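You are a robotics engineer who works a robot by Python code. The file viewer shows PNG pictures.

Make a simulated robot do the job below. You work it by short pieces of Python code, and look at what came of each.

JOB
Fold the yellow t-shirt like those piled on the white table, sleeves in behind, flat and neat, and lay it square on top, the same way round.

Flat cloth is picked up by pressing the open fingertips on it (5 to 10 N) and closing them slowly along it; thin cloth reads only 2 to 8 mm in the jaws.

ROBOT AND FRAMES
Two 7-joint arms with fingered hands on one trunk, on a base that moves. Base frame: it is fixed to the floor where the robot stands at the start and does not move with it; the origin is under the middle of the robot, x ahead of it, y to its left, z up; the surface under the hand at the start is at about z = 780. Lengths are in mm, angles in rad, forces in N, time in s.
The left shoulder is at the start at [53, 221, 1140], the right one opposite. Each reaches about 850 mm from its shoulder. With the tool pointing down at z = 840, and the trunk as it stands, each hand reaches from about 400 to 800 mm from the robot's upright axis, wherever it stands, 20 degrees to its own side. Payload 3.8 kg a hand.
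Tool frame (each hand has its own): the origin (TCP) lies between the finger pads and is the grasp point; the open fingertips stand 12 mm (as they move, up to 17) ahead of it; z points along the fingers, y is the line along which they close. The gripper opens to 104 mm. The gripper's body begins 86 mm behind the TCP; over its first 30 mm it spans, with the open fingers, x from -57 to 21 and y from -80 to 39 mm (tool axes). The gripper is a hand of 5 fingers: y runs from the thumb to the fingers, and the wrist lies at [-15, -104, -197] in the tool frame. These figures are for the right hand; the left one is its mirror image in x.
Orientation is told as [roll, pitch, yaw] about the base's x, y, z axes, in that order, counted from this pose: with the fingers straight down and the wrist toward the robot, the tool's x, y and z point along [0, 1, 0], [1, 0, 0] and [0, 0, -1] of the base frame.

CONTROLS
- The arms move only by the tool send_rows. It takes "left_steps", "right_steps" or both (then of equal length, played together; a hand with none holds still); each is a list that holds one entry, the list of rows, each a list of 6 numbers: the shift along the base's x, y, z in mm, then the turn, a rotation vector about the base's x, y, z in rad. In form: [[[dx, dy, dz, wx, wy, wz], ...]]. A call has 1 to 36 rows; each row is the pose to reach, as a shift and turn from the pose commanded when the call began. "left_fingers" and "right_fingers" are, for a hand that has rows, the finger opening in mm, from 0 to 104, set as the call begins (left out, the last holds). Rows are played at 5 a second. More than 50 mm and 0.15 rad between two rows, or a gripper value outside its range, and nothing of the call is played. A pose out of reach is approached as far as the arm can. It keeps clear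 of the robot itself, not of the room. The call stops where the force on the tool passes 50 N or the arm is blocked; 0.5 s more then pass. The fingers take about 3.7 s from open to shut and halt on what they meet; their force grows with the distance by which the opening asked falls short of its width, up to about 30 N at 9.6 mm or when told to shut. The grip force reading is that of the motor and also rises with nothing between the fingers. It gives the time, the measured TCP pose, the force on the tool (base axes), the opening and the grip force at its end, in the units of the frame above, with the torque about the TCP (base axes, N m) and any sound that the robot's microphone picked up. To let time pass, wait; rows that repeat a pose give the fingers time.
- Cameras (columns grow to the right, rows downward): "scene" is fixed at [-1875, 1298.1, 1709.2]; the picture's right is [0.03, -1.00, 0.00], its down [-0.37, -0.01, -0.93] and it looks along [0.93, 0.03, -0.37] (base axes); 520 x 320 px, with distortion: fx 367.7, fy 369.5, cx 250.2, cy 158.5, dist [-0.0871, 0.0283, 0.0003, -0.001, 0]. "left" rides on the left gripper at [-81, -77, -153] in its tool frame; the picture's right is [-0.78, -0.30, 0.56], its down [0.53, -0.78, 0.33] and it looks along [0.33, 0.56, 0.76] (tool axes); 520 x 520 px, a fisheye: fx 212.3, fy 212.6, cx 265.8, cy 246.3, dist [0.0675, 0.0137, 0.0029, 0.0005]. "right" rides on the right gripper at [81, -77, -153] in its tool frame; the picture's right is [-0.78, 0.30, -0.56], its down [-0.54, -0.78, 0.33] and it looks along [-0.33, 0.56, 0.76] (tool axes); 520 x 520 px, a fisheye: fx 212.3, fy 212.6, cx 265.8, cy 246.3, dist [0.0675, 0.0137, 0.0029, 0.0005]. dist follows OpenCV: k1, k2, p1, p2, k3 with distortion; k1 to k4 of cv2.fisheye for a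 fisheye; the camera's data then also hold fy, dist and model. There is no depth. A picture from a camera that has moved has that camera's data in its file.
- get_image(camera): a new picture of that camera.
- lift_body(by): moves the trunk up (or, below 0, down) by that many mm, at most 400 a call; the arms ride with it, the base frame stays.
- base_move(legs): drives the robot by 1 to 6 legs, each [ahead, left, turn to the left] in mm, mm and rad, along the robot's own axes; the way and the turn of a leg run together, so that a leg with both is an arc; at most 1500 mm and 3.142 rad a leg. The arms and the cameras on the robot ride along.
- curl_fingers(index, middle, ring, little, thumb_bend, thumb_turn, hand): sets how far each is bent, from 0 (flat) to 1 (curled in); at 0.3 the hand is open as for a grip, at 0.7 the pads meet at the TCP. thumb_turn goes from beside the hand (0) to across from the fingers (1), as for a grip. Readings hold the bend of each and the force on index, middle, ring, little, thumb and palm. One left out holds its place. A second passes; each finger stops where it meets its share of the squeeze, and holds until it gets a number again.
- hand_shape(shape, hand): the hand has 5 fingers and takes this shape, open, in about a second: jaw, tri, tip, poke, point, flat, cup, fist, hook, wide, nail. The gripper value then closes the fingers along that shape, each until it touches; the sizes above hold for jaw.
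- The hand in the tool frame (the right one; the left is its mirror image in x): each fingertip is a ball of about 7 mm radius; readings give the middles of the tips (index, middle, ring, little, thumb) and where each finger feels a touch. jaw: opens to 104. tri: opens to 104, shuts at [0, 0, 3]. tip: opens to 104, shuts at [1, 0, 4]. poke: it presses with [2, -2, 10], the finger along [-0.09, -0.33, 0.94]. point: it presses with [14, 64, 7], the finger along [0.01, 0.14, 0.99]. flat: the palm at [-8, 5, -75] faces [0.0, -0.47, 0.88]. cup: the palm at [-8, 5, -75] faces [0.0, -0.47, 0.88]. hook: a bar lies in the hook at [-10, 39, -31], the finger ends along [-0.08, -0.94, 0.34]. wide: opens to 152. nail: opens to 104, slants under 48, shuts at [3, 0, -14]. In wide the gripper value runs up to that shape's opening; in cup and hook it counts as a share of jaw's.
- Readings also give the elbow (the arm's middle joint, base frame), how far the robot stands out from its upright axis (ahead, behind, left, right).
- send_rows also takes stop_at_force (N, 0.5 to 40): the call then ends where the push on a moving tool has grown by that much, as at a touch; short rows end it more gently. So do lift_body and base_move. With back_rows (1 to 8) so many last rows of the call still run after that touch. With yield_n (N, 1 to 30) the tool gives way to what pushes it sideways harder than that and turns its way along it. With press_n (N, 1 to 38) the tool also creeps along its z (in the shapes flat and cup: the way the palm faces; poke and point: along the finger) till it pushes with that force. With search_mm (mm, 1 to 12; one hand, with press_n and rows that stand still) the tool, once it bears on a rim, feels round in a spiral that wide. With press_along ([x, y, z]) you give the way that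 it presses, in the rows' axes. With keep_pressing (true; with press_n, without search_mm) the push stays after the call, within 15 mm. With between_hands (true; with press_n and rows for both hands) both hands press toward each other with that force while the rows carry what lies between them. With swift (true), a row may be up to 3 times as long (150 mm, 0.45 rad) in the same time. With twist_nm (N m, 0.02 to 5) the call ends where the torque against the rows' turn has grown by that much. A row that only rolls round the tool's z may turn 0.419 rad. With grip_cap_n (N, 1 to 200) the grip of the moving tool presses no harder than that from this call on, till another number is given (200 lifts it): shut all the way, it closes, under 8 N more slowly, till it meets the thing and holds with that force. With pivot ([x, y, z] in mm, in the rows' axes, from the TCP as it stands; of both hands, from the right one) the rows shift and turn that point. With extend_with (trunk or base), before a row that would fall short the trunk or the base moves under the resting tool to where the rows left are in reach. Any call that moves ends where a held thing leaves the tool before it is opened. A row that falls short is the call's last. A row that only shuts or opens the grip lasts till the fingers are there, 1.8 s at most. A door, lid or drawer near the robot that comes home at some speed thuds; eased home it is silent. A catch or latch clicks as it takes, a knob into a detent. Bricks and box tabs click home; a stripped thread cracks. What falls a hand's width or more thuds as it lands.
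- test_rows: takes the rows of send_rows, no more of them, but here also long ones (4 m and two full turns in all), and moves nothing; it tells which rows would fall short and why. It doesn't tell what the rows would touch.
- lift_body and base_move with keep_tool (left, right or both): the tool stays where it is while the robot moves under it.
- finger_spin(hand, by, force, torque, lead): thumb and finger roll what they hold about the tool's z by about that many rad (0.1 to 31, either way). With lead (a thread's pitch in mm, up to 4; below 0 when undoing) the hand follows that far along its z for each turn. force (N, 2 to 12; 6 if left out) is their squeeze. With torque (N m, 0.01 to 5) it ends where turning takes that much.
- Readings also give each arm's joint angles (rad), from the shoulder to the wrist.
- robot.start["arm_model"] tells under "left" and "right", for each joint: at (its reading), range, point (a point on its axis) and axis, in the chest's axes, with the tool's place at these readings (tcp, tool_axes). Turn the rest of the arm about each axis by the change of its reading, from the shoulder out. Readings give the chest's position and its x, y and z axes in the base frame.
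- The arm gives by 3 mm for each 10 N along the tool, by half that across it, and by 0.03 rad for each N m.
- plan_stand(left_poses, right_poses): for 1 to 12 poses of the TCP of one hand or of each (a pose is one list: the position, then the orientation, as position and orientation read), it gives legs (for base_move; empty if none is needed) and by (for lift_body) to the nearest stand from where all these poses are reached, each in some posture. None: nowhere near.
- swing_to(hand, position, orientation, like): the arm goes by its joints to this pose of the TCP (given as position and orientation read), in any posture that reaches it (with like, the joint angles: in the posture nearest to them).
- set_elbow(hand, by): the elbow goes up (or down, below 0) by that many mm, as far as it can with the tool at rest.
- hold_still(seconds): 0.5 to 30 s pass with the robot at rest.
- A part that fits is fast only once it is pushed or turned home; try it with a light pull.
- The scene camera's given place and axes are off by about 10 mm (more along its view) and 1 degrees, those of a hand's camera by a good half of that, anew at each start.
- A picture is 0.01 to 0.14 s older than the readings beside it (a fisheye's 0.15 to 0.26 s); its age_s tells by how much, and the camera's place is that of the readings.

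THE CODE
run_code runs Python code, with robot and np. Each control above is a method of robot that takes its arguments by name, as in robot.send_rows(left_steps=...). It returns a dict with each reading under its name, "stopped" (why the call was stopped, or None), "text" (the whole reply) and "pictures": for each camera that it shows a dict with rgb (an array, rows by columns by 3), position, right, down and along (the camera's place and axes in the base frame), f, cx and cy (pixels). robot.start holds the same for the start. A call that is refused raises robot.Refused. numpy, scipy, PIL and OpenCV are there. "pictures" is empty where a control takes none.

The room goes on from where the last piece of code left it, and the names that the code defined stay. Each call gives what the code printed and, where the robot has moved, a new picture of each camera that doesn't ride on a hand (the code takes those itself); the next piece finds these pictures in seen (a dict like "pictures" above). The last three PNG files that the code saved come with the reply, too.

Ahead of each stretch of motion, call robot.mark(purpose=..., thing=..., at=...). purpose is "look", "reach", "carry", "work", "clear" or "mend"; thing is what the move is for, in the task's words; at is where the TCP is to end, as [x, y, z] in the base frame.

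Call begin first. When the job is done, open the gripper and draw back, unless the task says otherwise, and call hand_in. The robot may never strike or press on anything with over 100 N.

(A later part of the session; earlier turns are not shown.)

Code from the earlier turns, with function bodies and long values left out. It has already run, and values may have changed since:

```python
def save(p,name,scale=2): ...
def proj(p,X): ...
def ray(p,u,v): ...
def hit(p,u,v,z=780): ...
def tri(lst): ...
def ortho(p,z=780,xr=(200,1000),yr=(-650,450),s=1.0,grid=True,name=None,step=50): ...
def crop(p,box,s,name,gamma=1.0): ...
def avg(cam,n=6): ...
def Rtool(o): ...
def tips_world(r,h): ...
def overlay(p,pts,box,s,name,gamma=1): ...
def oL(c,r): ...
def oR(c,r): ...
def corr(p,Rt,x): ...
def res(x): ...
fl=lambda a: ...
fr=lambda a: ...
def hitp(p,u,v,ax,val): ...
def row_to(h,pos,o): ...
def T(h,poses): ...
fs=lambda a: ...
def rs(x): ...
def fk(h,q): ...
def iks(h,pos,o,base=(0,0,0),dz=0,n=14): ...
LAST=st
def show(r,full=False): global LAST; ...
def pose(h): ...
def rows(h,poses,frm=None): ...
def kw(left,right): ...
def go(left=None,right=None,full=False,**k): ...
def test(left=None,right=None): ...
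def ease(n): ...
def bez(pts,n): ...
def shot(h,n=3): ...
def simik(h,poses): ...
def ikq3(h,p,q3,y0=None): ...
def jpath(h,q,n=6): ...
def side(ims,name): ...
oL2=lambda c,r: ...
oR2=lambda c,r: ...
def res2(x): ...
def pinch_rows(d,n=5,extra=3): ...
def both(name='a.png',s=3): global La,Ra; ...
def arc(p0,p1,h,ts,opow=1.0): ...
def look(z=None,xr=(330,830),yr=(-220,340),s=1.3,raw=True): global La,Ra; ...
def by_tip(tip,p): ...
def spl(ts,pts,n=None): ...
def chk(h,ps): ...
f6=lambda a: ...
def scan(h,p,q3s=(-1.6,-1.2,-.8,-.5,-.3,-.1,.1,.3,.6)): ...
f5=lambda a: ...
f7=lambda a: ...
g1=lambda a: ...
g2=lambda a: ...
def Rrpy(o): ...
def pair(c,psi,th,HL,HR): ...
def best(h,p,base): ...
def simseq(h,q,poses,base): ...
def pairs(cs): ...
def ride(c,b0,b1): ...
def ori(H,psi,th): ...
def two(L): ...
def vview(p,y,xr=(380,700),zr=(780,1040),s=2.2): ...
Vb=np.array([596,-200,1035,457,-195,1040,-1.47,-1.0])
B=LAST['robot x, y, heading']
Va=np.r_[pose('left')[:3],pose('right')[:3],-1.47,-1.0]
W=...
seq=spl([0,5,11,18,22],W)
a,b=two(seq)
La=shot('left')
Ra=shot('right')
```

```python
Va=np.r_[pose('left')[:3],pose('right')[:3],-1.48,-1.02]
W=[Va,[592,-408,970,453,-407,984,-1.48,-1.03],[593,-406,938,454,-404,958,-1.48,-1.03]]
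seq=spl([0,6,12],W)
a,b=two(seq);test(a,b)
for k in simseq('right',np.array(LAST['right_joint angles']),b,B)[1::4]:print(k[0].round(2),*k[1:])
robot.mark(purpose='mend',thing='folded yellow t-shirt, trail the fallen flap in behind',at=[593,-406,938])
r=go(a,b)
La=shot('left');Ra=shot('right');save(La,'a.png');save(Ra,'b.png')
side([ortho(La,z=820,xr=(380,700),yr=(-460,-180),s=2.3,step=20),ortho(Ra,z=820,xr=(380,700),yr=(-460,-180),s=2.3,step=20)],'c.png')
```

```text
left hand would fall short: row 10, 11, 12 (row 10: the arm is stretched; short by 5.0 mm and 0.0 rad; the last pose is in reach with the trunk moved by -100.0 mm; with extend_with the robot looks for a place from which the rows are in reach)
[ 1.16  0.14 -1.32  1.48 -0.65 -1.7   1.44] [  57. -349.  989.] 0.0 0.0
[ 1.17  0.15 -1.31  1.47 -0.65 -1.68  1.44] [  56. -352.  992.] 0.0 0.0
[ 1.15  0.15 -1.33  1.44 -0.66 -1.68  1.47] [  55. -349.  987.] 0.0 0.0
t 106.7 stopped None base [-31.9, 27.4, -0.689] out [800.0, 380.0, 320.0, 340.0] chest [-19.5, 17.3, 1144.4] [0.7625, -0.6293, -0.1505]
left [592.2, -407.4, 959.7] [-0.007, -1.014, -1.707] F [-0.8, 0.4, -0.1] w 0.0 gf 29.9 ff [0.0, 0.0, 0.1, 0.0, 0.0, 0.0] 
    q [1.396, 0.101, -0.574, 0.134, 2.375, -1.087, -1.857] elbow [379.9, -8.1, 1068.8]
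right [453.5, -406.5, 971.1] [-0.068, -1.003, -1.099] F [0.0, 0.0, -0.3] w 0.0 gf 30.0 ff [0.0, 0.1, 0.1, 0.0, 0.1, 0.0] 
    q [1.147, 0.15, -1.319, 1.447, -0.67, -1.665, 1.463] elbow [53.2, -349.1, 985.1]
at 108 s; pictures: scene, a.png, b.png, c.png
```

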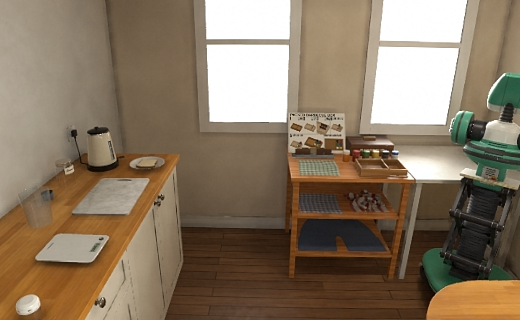

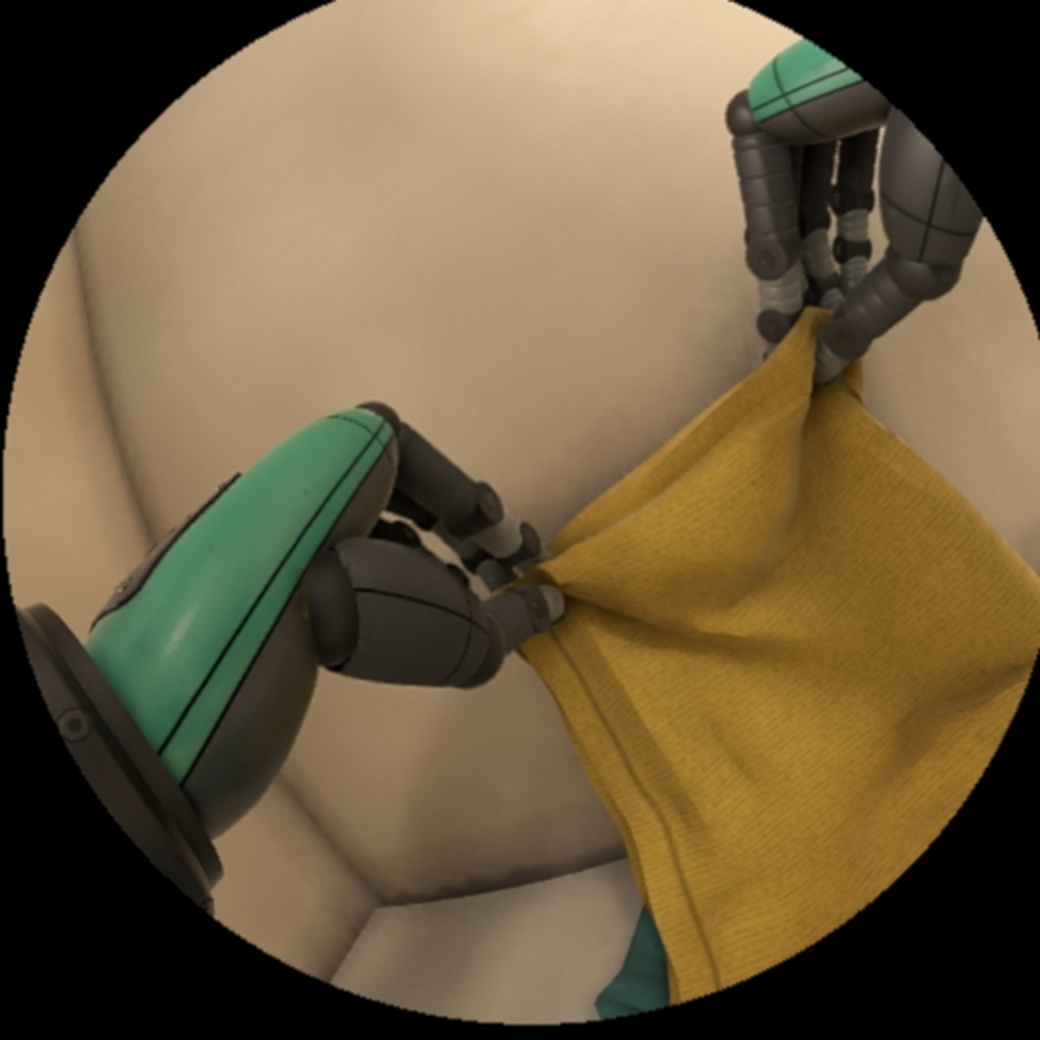

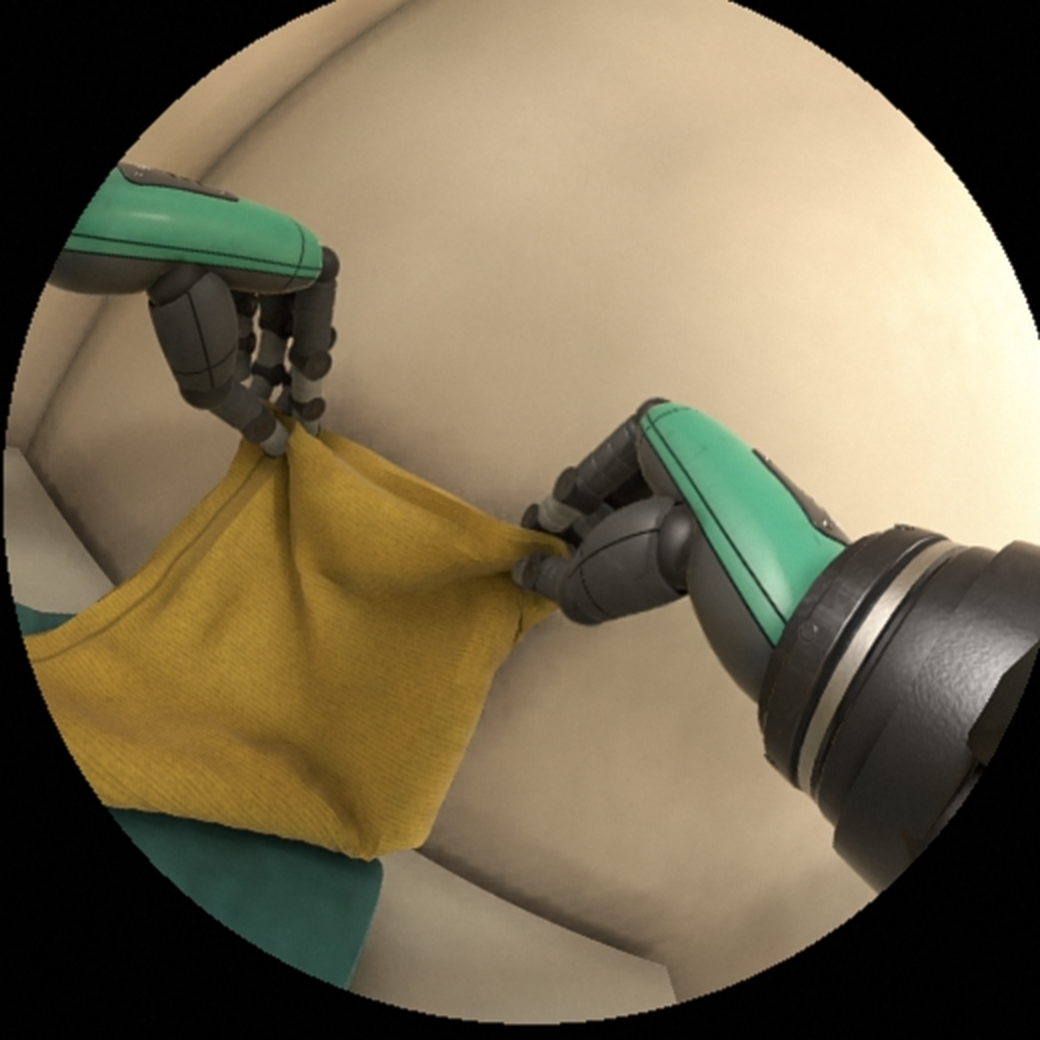

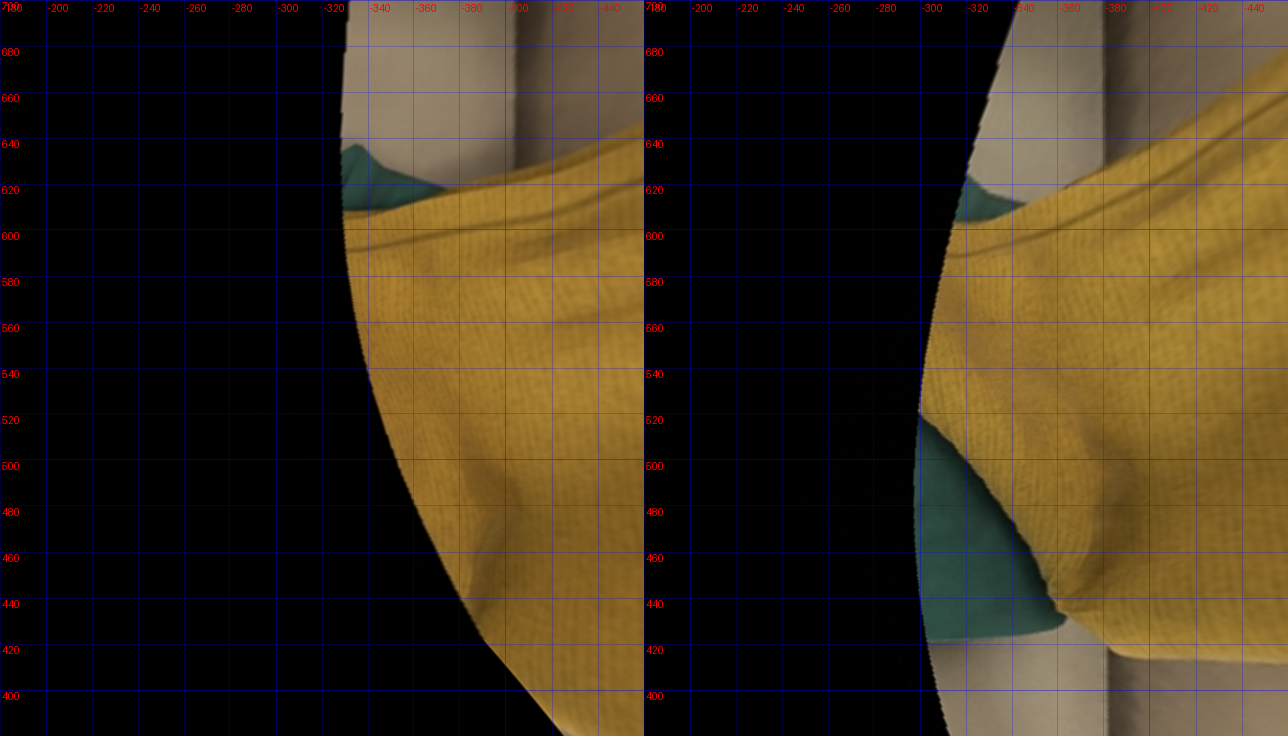

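```python
Va=np.r_[pose('left')[:3],pose('right')[:3],-1.48,-1.03]
W=[Va,[591,-394,941,452,-396,964,-1.48,-1.03],[590,-368,925,451,-368,953,-1.48,-1.02],[590,-330,908,451,-326,933,-1.49,-.97],[590,-293,886,451,-283,900,-1.5,-.9],[590,-264,862,451,-250,866,-1.5,-.8]]
seq=spl([0,4,8,12,16,21],W)
a,b=two(seq);chk('left',a);chk('right',b)
t=robot.test_rows(**kw(a,b))['text'];print(t.split('\n')[0])
for h,pp in(('left',a),('right',b)):
    for k in simseq(h,np.array(LAST[h+'_joint angles']),pp,B)[0::5]:print(h,k[0].round(2),*k[1:])
if 'every row is in reach' in t:
    robot.mark(purpose='carry',thing='folded yellow t-shirt onto the pile',at=[590,-264,862])
    r=go(a,b)
    La=shot('left');Ra=shot('right');save(La,'a.png');save(Ra,'b.png')
    side([ortho(La,z=835,xr=(380,700),yr=(-460,-160),s=2.2,step=20),ortho(Ra,z=835,xr=(380,700),yr=(-460,-160),s=2.2,step=20)],'c.png')
```

```text
left max step [11.39   0.021]
right max step [14.401  0.021]
every row is in reach
left [ 1.37  0.11 -0.57  0.17  2.38 -1.08 -1.86] [ 381.   -4. 1062.] 0.0 0.0
left [ 1.36  0.12 -0.59  0.1   2.42 -1.14 -1.92] [ 381.   -2. 1060.] 6.3 0.0
left [ 1.33  0.19 -0.78  0.1   2.59 -1.2  -1.92] [ 387.   12. 1049.] 21.9 0.0
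left [ 1.29  0.24 -0.47  0.1   2.2  -1.26 -1.87] [ 397.   33. 1045.] 35.1 0.01
left [ 1.29  0.29 -0.83  0.1   2.48 -1.26 -1.84] [ 399.   40. 1039.] 42.6 0.01
right [ 1.14  0.14 -1.32  1.44 -0.67 -1.67  1.46] [  54. -348.  985.] 0.0 0.0
right [ 1.12  0.11 -1.34  1.44 -0.69 -1.71  1.47] [  58. -338.  979.] 0.0 0.0
right [ 1.08  0.01 -1.37  1.41 -0.71 -1.79  1.49] [  70. -310.  969.] 0.0 0.0
right [ 1.   -0.12 -1.39  1.31 -0.71 -1.84  1.55] [  80. -270.  956.] 0.0 0.0
right [ 0.94 -0.19 -1.38  1.24 -0.69 -1.83  1.62] [  82. -244.  946.] 0.0 0.0
t 114.7 stopped None base [-31.9, 27.4, -0.689] out [710.0, 380.0, 440.0, 340.0] chest [-20.0, 17.9, 1145.2] [0.7626, -0.6294, -0.1494]
left [589.6, -263.8, 862.5] [-0.072, -0.796, -1.674] F [-0.9, 0.0, 0.3] w 0.0 gf 30.0 ff [0.0, 0.1, 0.1, 0.1, 0.0, 0.0] 
    q [0.901, 0.586, -0.613, 0.965, 2.283, -0.958, -1.527] elbow [392.1, 156.0, 971.0]
right [450.9, -250.6, 865.8] [0.039, -0.776, -1.216] F [0.8, -0.4, -0.4] w 0.0 gf 30.0 ff [0.1, 0.0, 0.0, 0.0, 0.0, 0.0] 
    q [0.986, -0.19, -1.426, 1.229, -0.62, -1.857, 1.644] elbow [85.9, -247.1, 954.0]
at 115 s; pictures: scene, a.png, b.png, c.png
```

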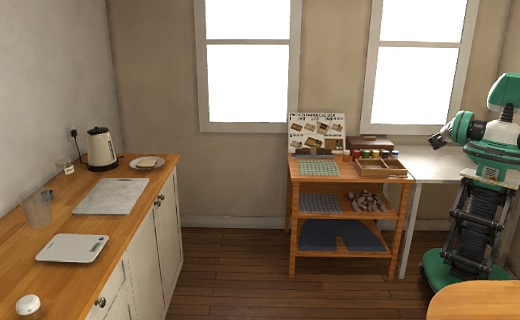

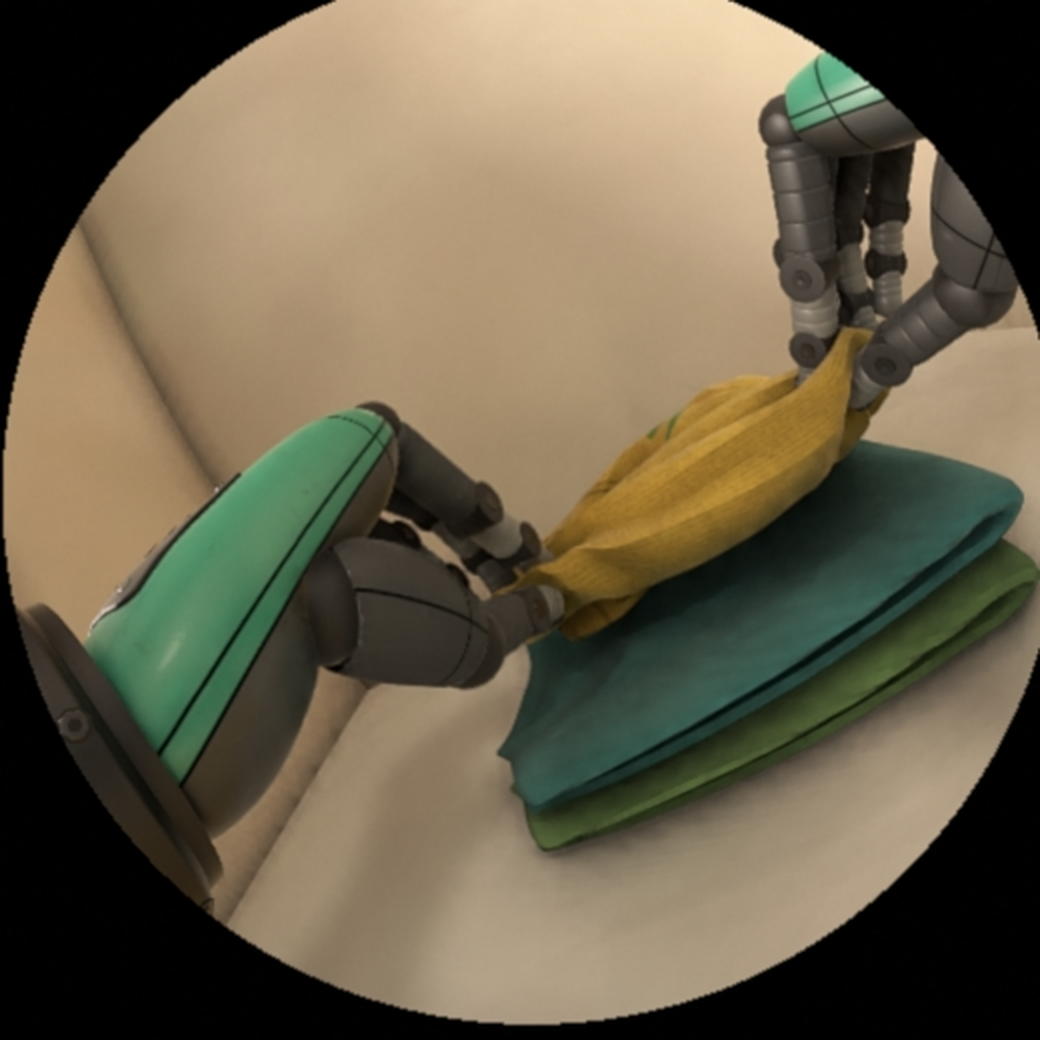

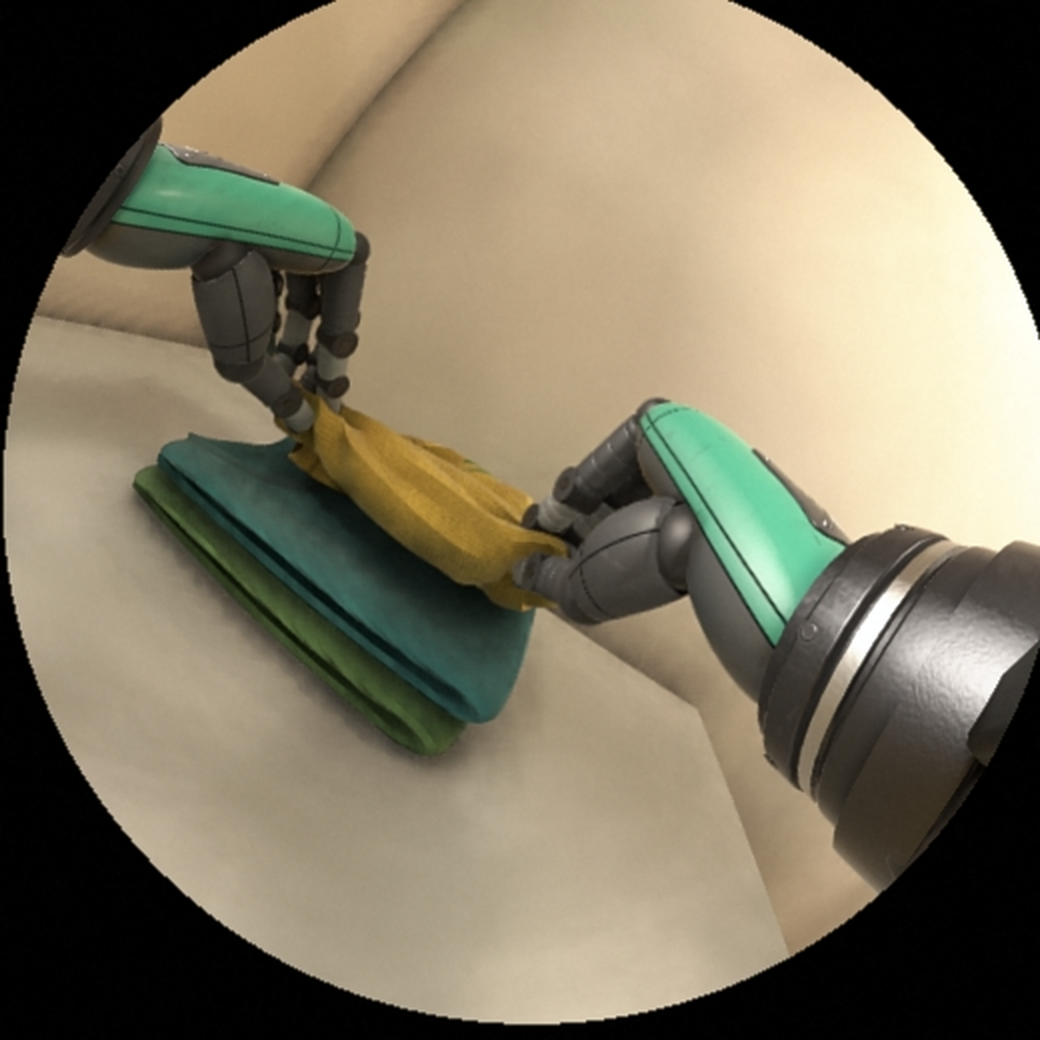

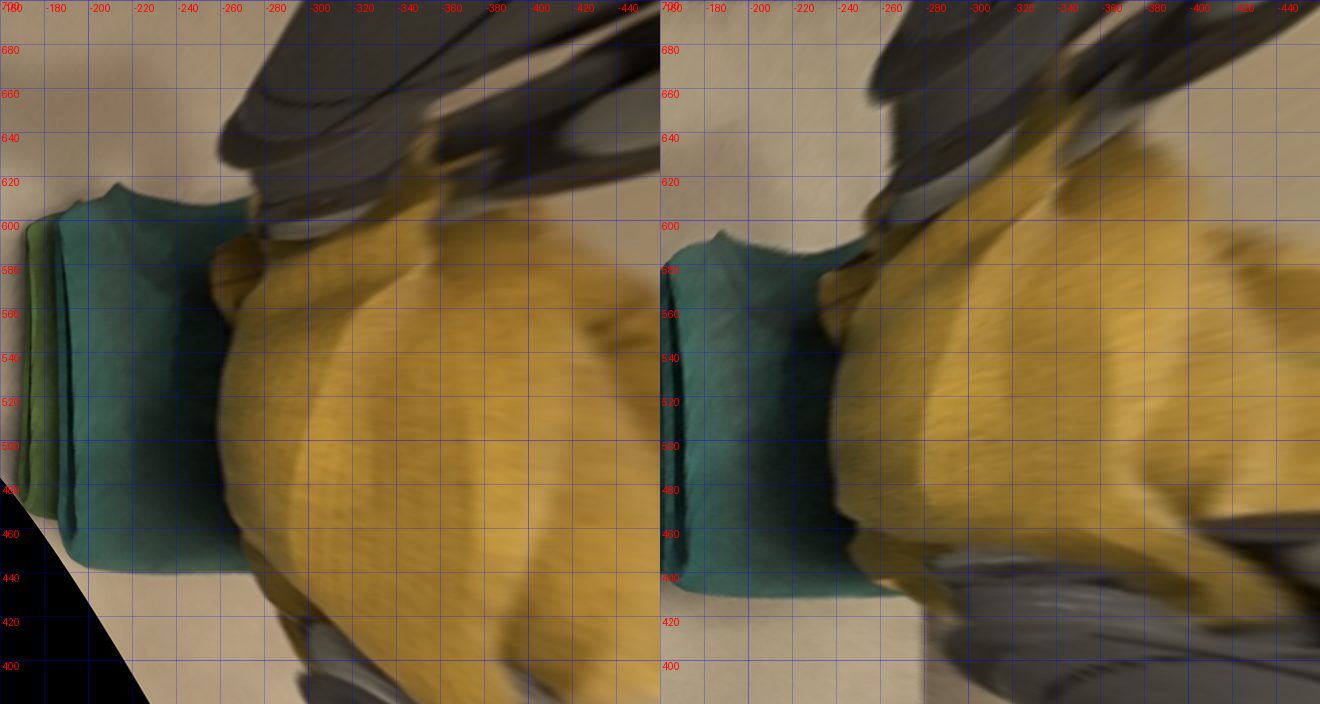

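```python
Va=np.r_[pose('left')[:3],pose('right')[:3],-1.5,-.8]
seq=bez([Va,[590,-250,858,451,-236,860,-1.5,-.2]],8)
a,b=two(seq);chk('left',a);chk('right',b)
t=robot.test_rows(**kw(a,b))['text'];print(t.split('\n')[0])
for h,pp in(('left',a),('right',b)):
    for k in simseq(h,np.array(LAST[h+'_joint angles']),pp,B)[1::3]:print(h,k[0].round(2),*k[1:])
if 'every row is in reach' in t:
    robot.mark(purpose='carry',thing='folded yellow t-shirt onto the pile',at=[590,-250,858])
    r=go(a,b)
    La=shot('left');Ra=shot('right');save(La,'a.png');save(Ra,'b.png')
    side([ortho(La,z=840,xr=(380,700),yr=(-460,-160),s=2.2,step=20),ortho(Ra,z=840,xr=(380,700),yr=(-460,-160),s=2.2,step=20)],'c.png')
```

```text
left max step [2.297 0.095]
right max step [2.485 0.095]
every row is in reach
left [ 0.96  0.63 -0.7   1.01  2.2  -0.93 -1.37] [401. 160. 985.] 0.0 0.0
left [ 1.13  0.67 -0.91  1.02  2.   -0.96 -1.05] [ 419.  153. 1019.] 0.0 0.0
left [ 1.26  0.63 -1.04  0.96  1.87 -1.06 -0.86] [ 427.  132. 1042.] 0.0 0.0
right [ 0.97 -0.17 -1.36  1.29 -0.56 -1.84  1.64] [  83. -252.  951.] 0.0 0.0
right [ 0.93 -0.15 -1.2   1.39 -0.4  -1.81  1.61] [  77. -256.  946.] 0.0 0.0
right [ 0.9  -0.15 -1.07  1.44 -0.28 -1.79  1.59] [  73. -256.  942.] 0.0 0.0
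t 117.1 stopped None base [-31.9, 27.4, -0.689] out [720.0, 380.0, 440.0, 340.0] chest [-19.7, 17.6, 1144.5] [0.7625, -0.6293, -0.1502]
left [590.6, -250.6, 858.2] [-0.18, -0.196, -1.621] F [-0.7, 0.1, 0.3] w 0.0 gf 29.4 ff [0.0, 0.0, 0.0, 0.0, 0.0, 0.0] 
    q [1.267, 0.625, -1.031, 0.948, 1.864, -1.068, -0.862] elbow [426.0, 130.9, 1042.0]
right [451.2, -235.3, 860.3] [0.209, -0.201, -1.299] F [0.9, -0.5, 0.3] w 0.0 gf 29.3 ff [0.0, 0.0, 0.0, 0.0, 0.1, 0.0] 
    q [1.169, -0.054, -1.337, 1.435, 0.099, -1.817, 1.85] elbow [90.9, -302.9, 992.0]
at 118 s; pictures: scene, a.png, b.png, c.png
```

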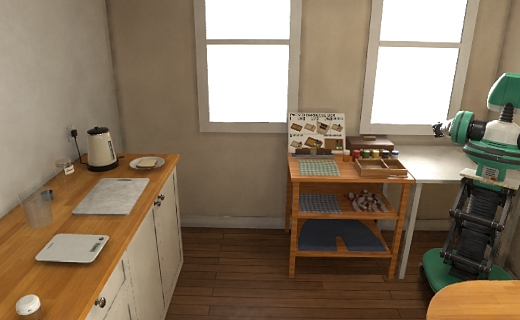

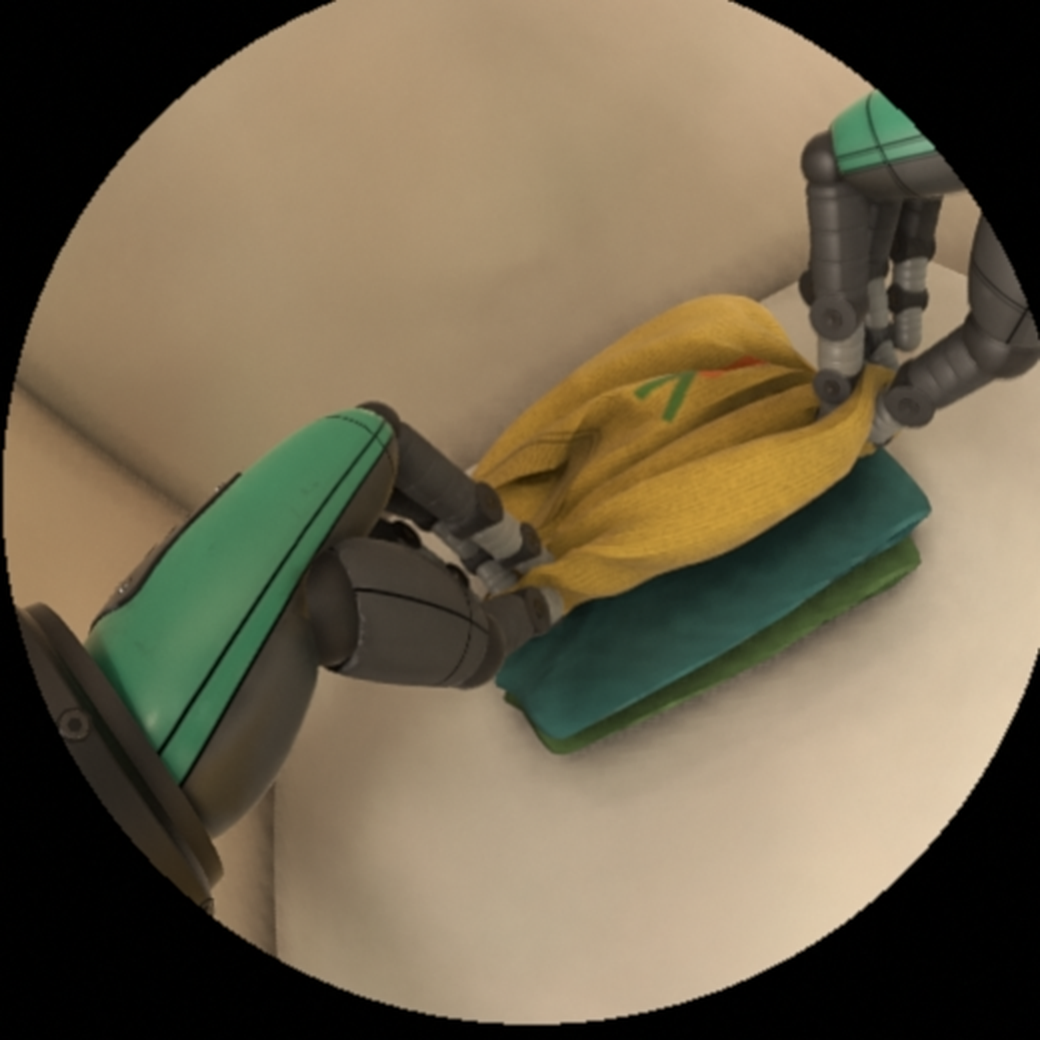

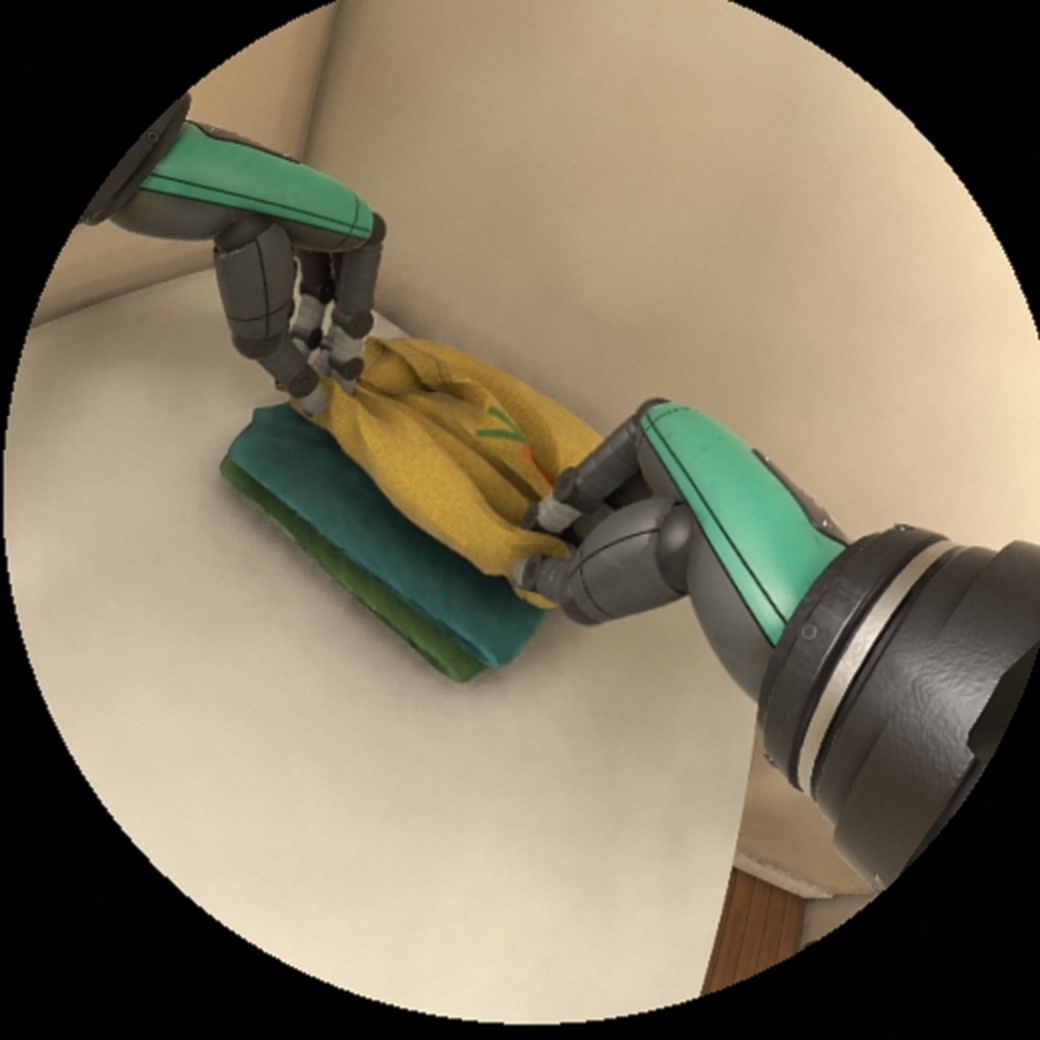

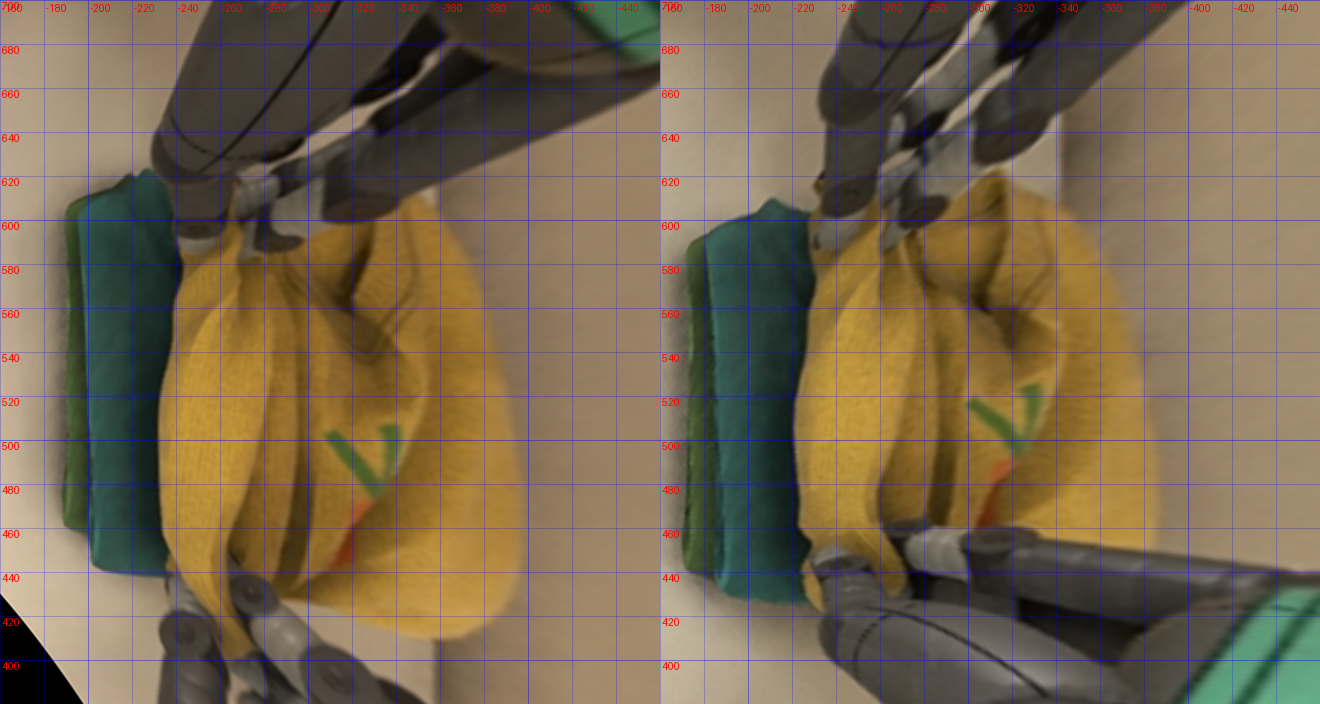

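```python
robot.mark(purpose='clear',thing='folded yellow t-shirt on the pile',at=[592,-242,862])
r=go(bez([pose('left'),pose('left')+[2,8,4,0,0,0]],7),bez([pose('right'),pose('right')+[-2,6,4,0,0,0]],7),left_fingers=46,right_fingers=46)
def lookp(z=840):
    global La,Ra
    La=shot('left');Ra=shot('right');save(La,'a.png');save(Ra,'b.png')
    side([ortho(La,z=z,xr=(380,700),yr=(-440,-140),s=2.2,step=20),ortho(Ra,z=z,xr=(380,700),yr=(-440,-140),s=2.2,step=20)],'c.png')
lookp()
print(tips_world(LAST,'left'),tips_world(LAST,'right'))
```

```text
t 120.9 stopped None base [-31.8, 27.4, -0.689] out [720.0, 380.0, 450.0, 340.0] chest [-20.1, 18.0, 1145.4] [0.7626, -0.6294, -0.1491]
left [591.9, -242.7, 862.2] [-0.178, -0.197, -1.621] F [-0.5, 0.3, 0.2] w 46.4 gf 0.0 ff [0.0, 0.0, 0.0, 0.0, 0.0, 0.0] 
    q [1.26, 0.649, -1.025, 0.974, 1.868, -1.075, -0.859] elbow [427.0, 138.1, 1043.9]
right [448.8, -229.9, 863.8] [0.209, -0.201, -1.299] F [0.4, 0.0, 0.1] w 46.6 gf 0.0 ff [0.0, 0.0, 0.1, 0.1, 0.0, 0.1] 
    q [1.337, -0.035, -1.506, 1.445, 0.328, -1.801, 2.007] elbow [103.0, -319.0, 1032.0]
[[ 583.477 -272.306  865.209]
 [ 600.632 -274.42   863.539]
 [ 616.592 -275.485  863.248]
 [ 634.844 -275.656  872.601]
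 [ 592.762 -213.153  853.929]] [[ 463.045 -257.362  866.962]
 [ 447.062 -262.743  863.081]
 [ 431.474 -268.112  865.249]
 [ 415.487 -272.243  873.297]
 [ 442.754 -200.477  854.597]]
at 121 s; pictures: scene, a.png, b.png, c.png
```

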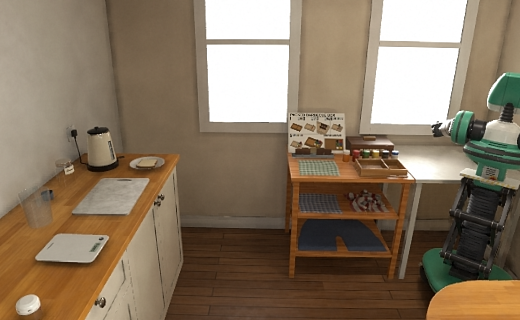

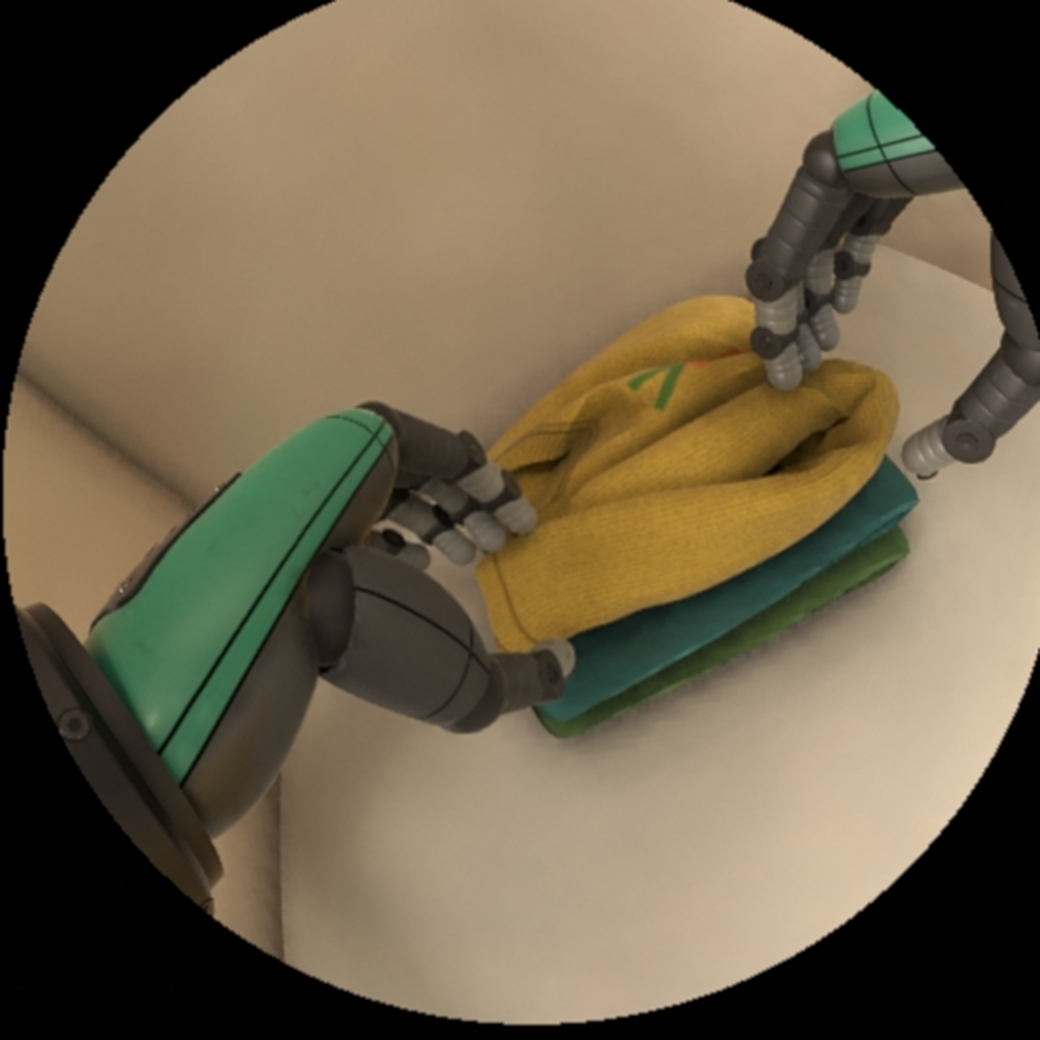

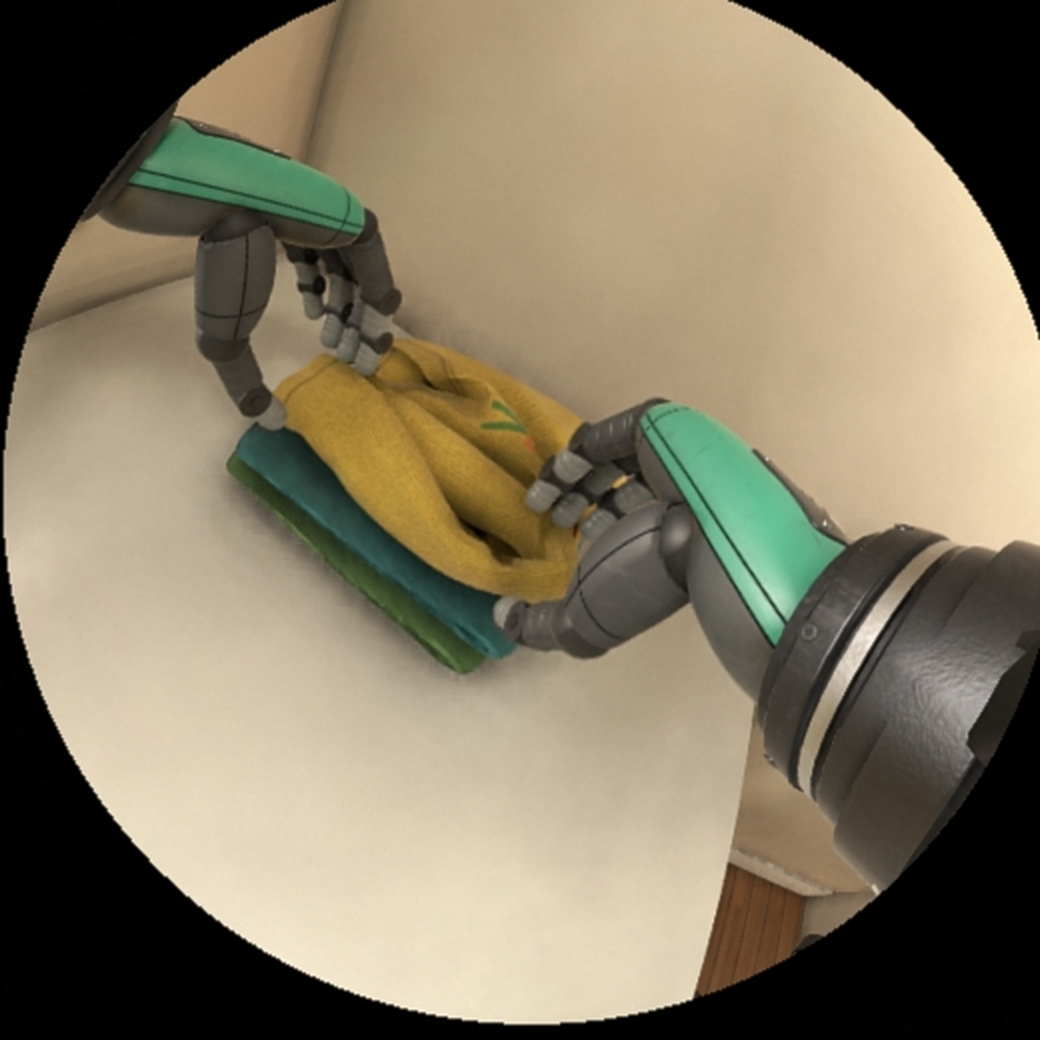

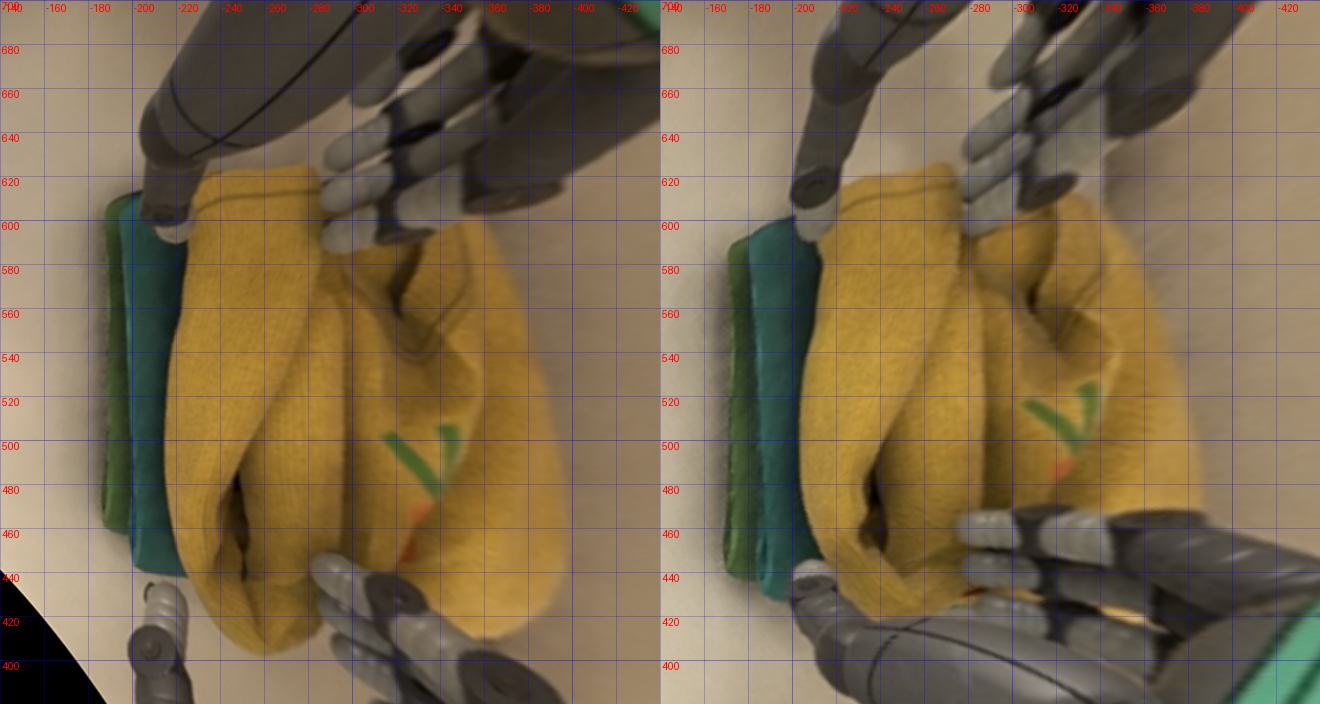

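```python
for n,a,b in[('V tip',(683,366),(523,441)),('V arm',(660,408),(480,431)),('V arm2',(629,386),(496,403)),('hem corner',(477,566),(322,354)),('hole',(775,472),(470,521)),('neck',(598,424),(462,384)),('teal corner',(918,497),(503,659)),('green corner',(563,738),(227,466))]:
    print(n,tri([(La,a[0]/2-.25,a[1]/2-.25),(Ra,b[0]/2-.25,b[1]/2-.25)]))
crop(La,(225,135,470,345),5,'a.png',.8);crop(Ra,(120,155,310,315),6,'b.png',.8)
```

```text
V tip (array([ 487.597, -301.034,  862.238]), [5.5, 5.5])
V arm (array([ 509.578, -285.639,  861.072]), [5.2, 5.2])
V arm2 (array([ 514.792, -305.845,  866.68 ]), [3.4, 3.4])
hem corner (array([ 617.88 , -266.997,  850.176]), [5.2, 5.2])
hole (array([ 481.206, -244.46 ,  837.965]), [2.6, 2.6])
neck (array([ 536.709, -296.096,  867.468]), [1.1, 1.1])
teal corner (array([ 420.795, -209.437,  804.706]), [4.2, 4.2])
green corner (array([ 627.689, -198.526,  782.367]), [3.3, 3.3])
at 121 s; pictures: a.png, b.png
```

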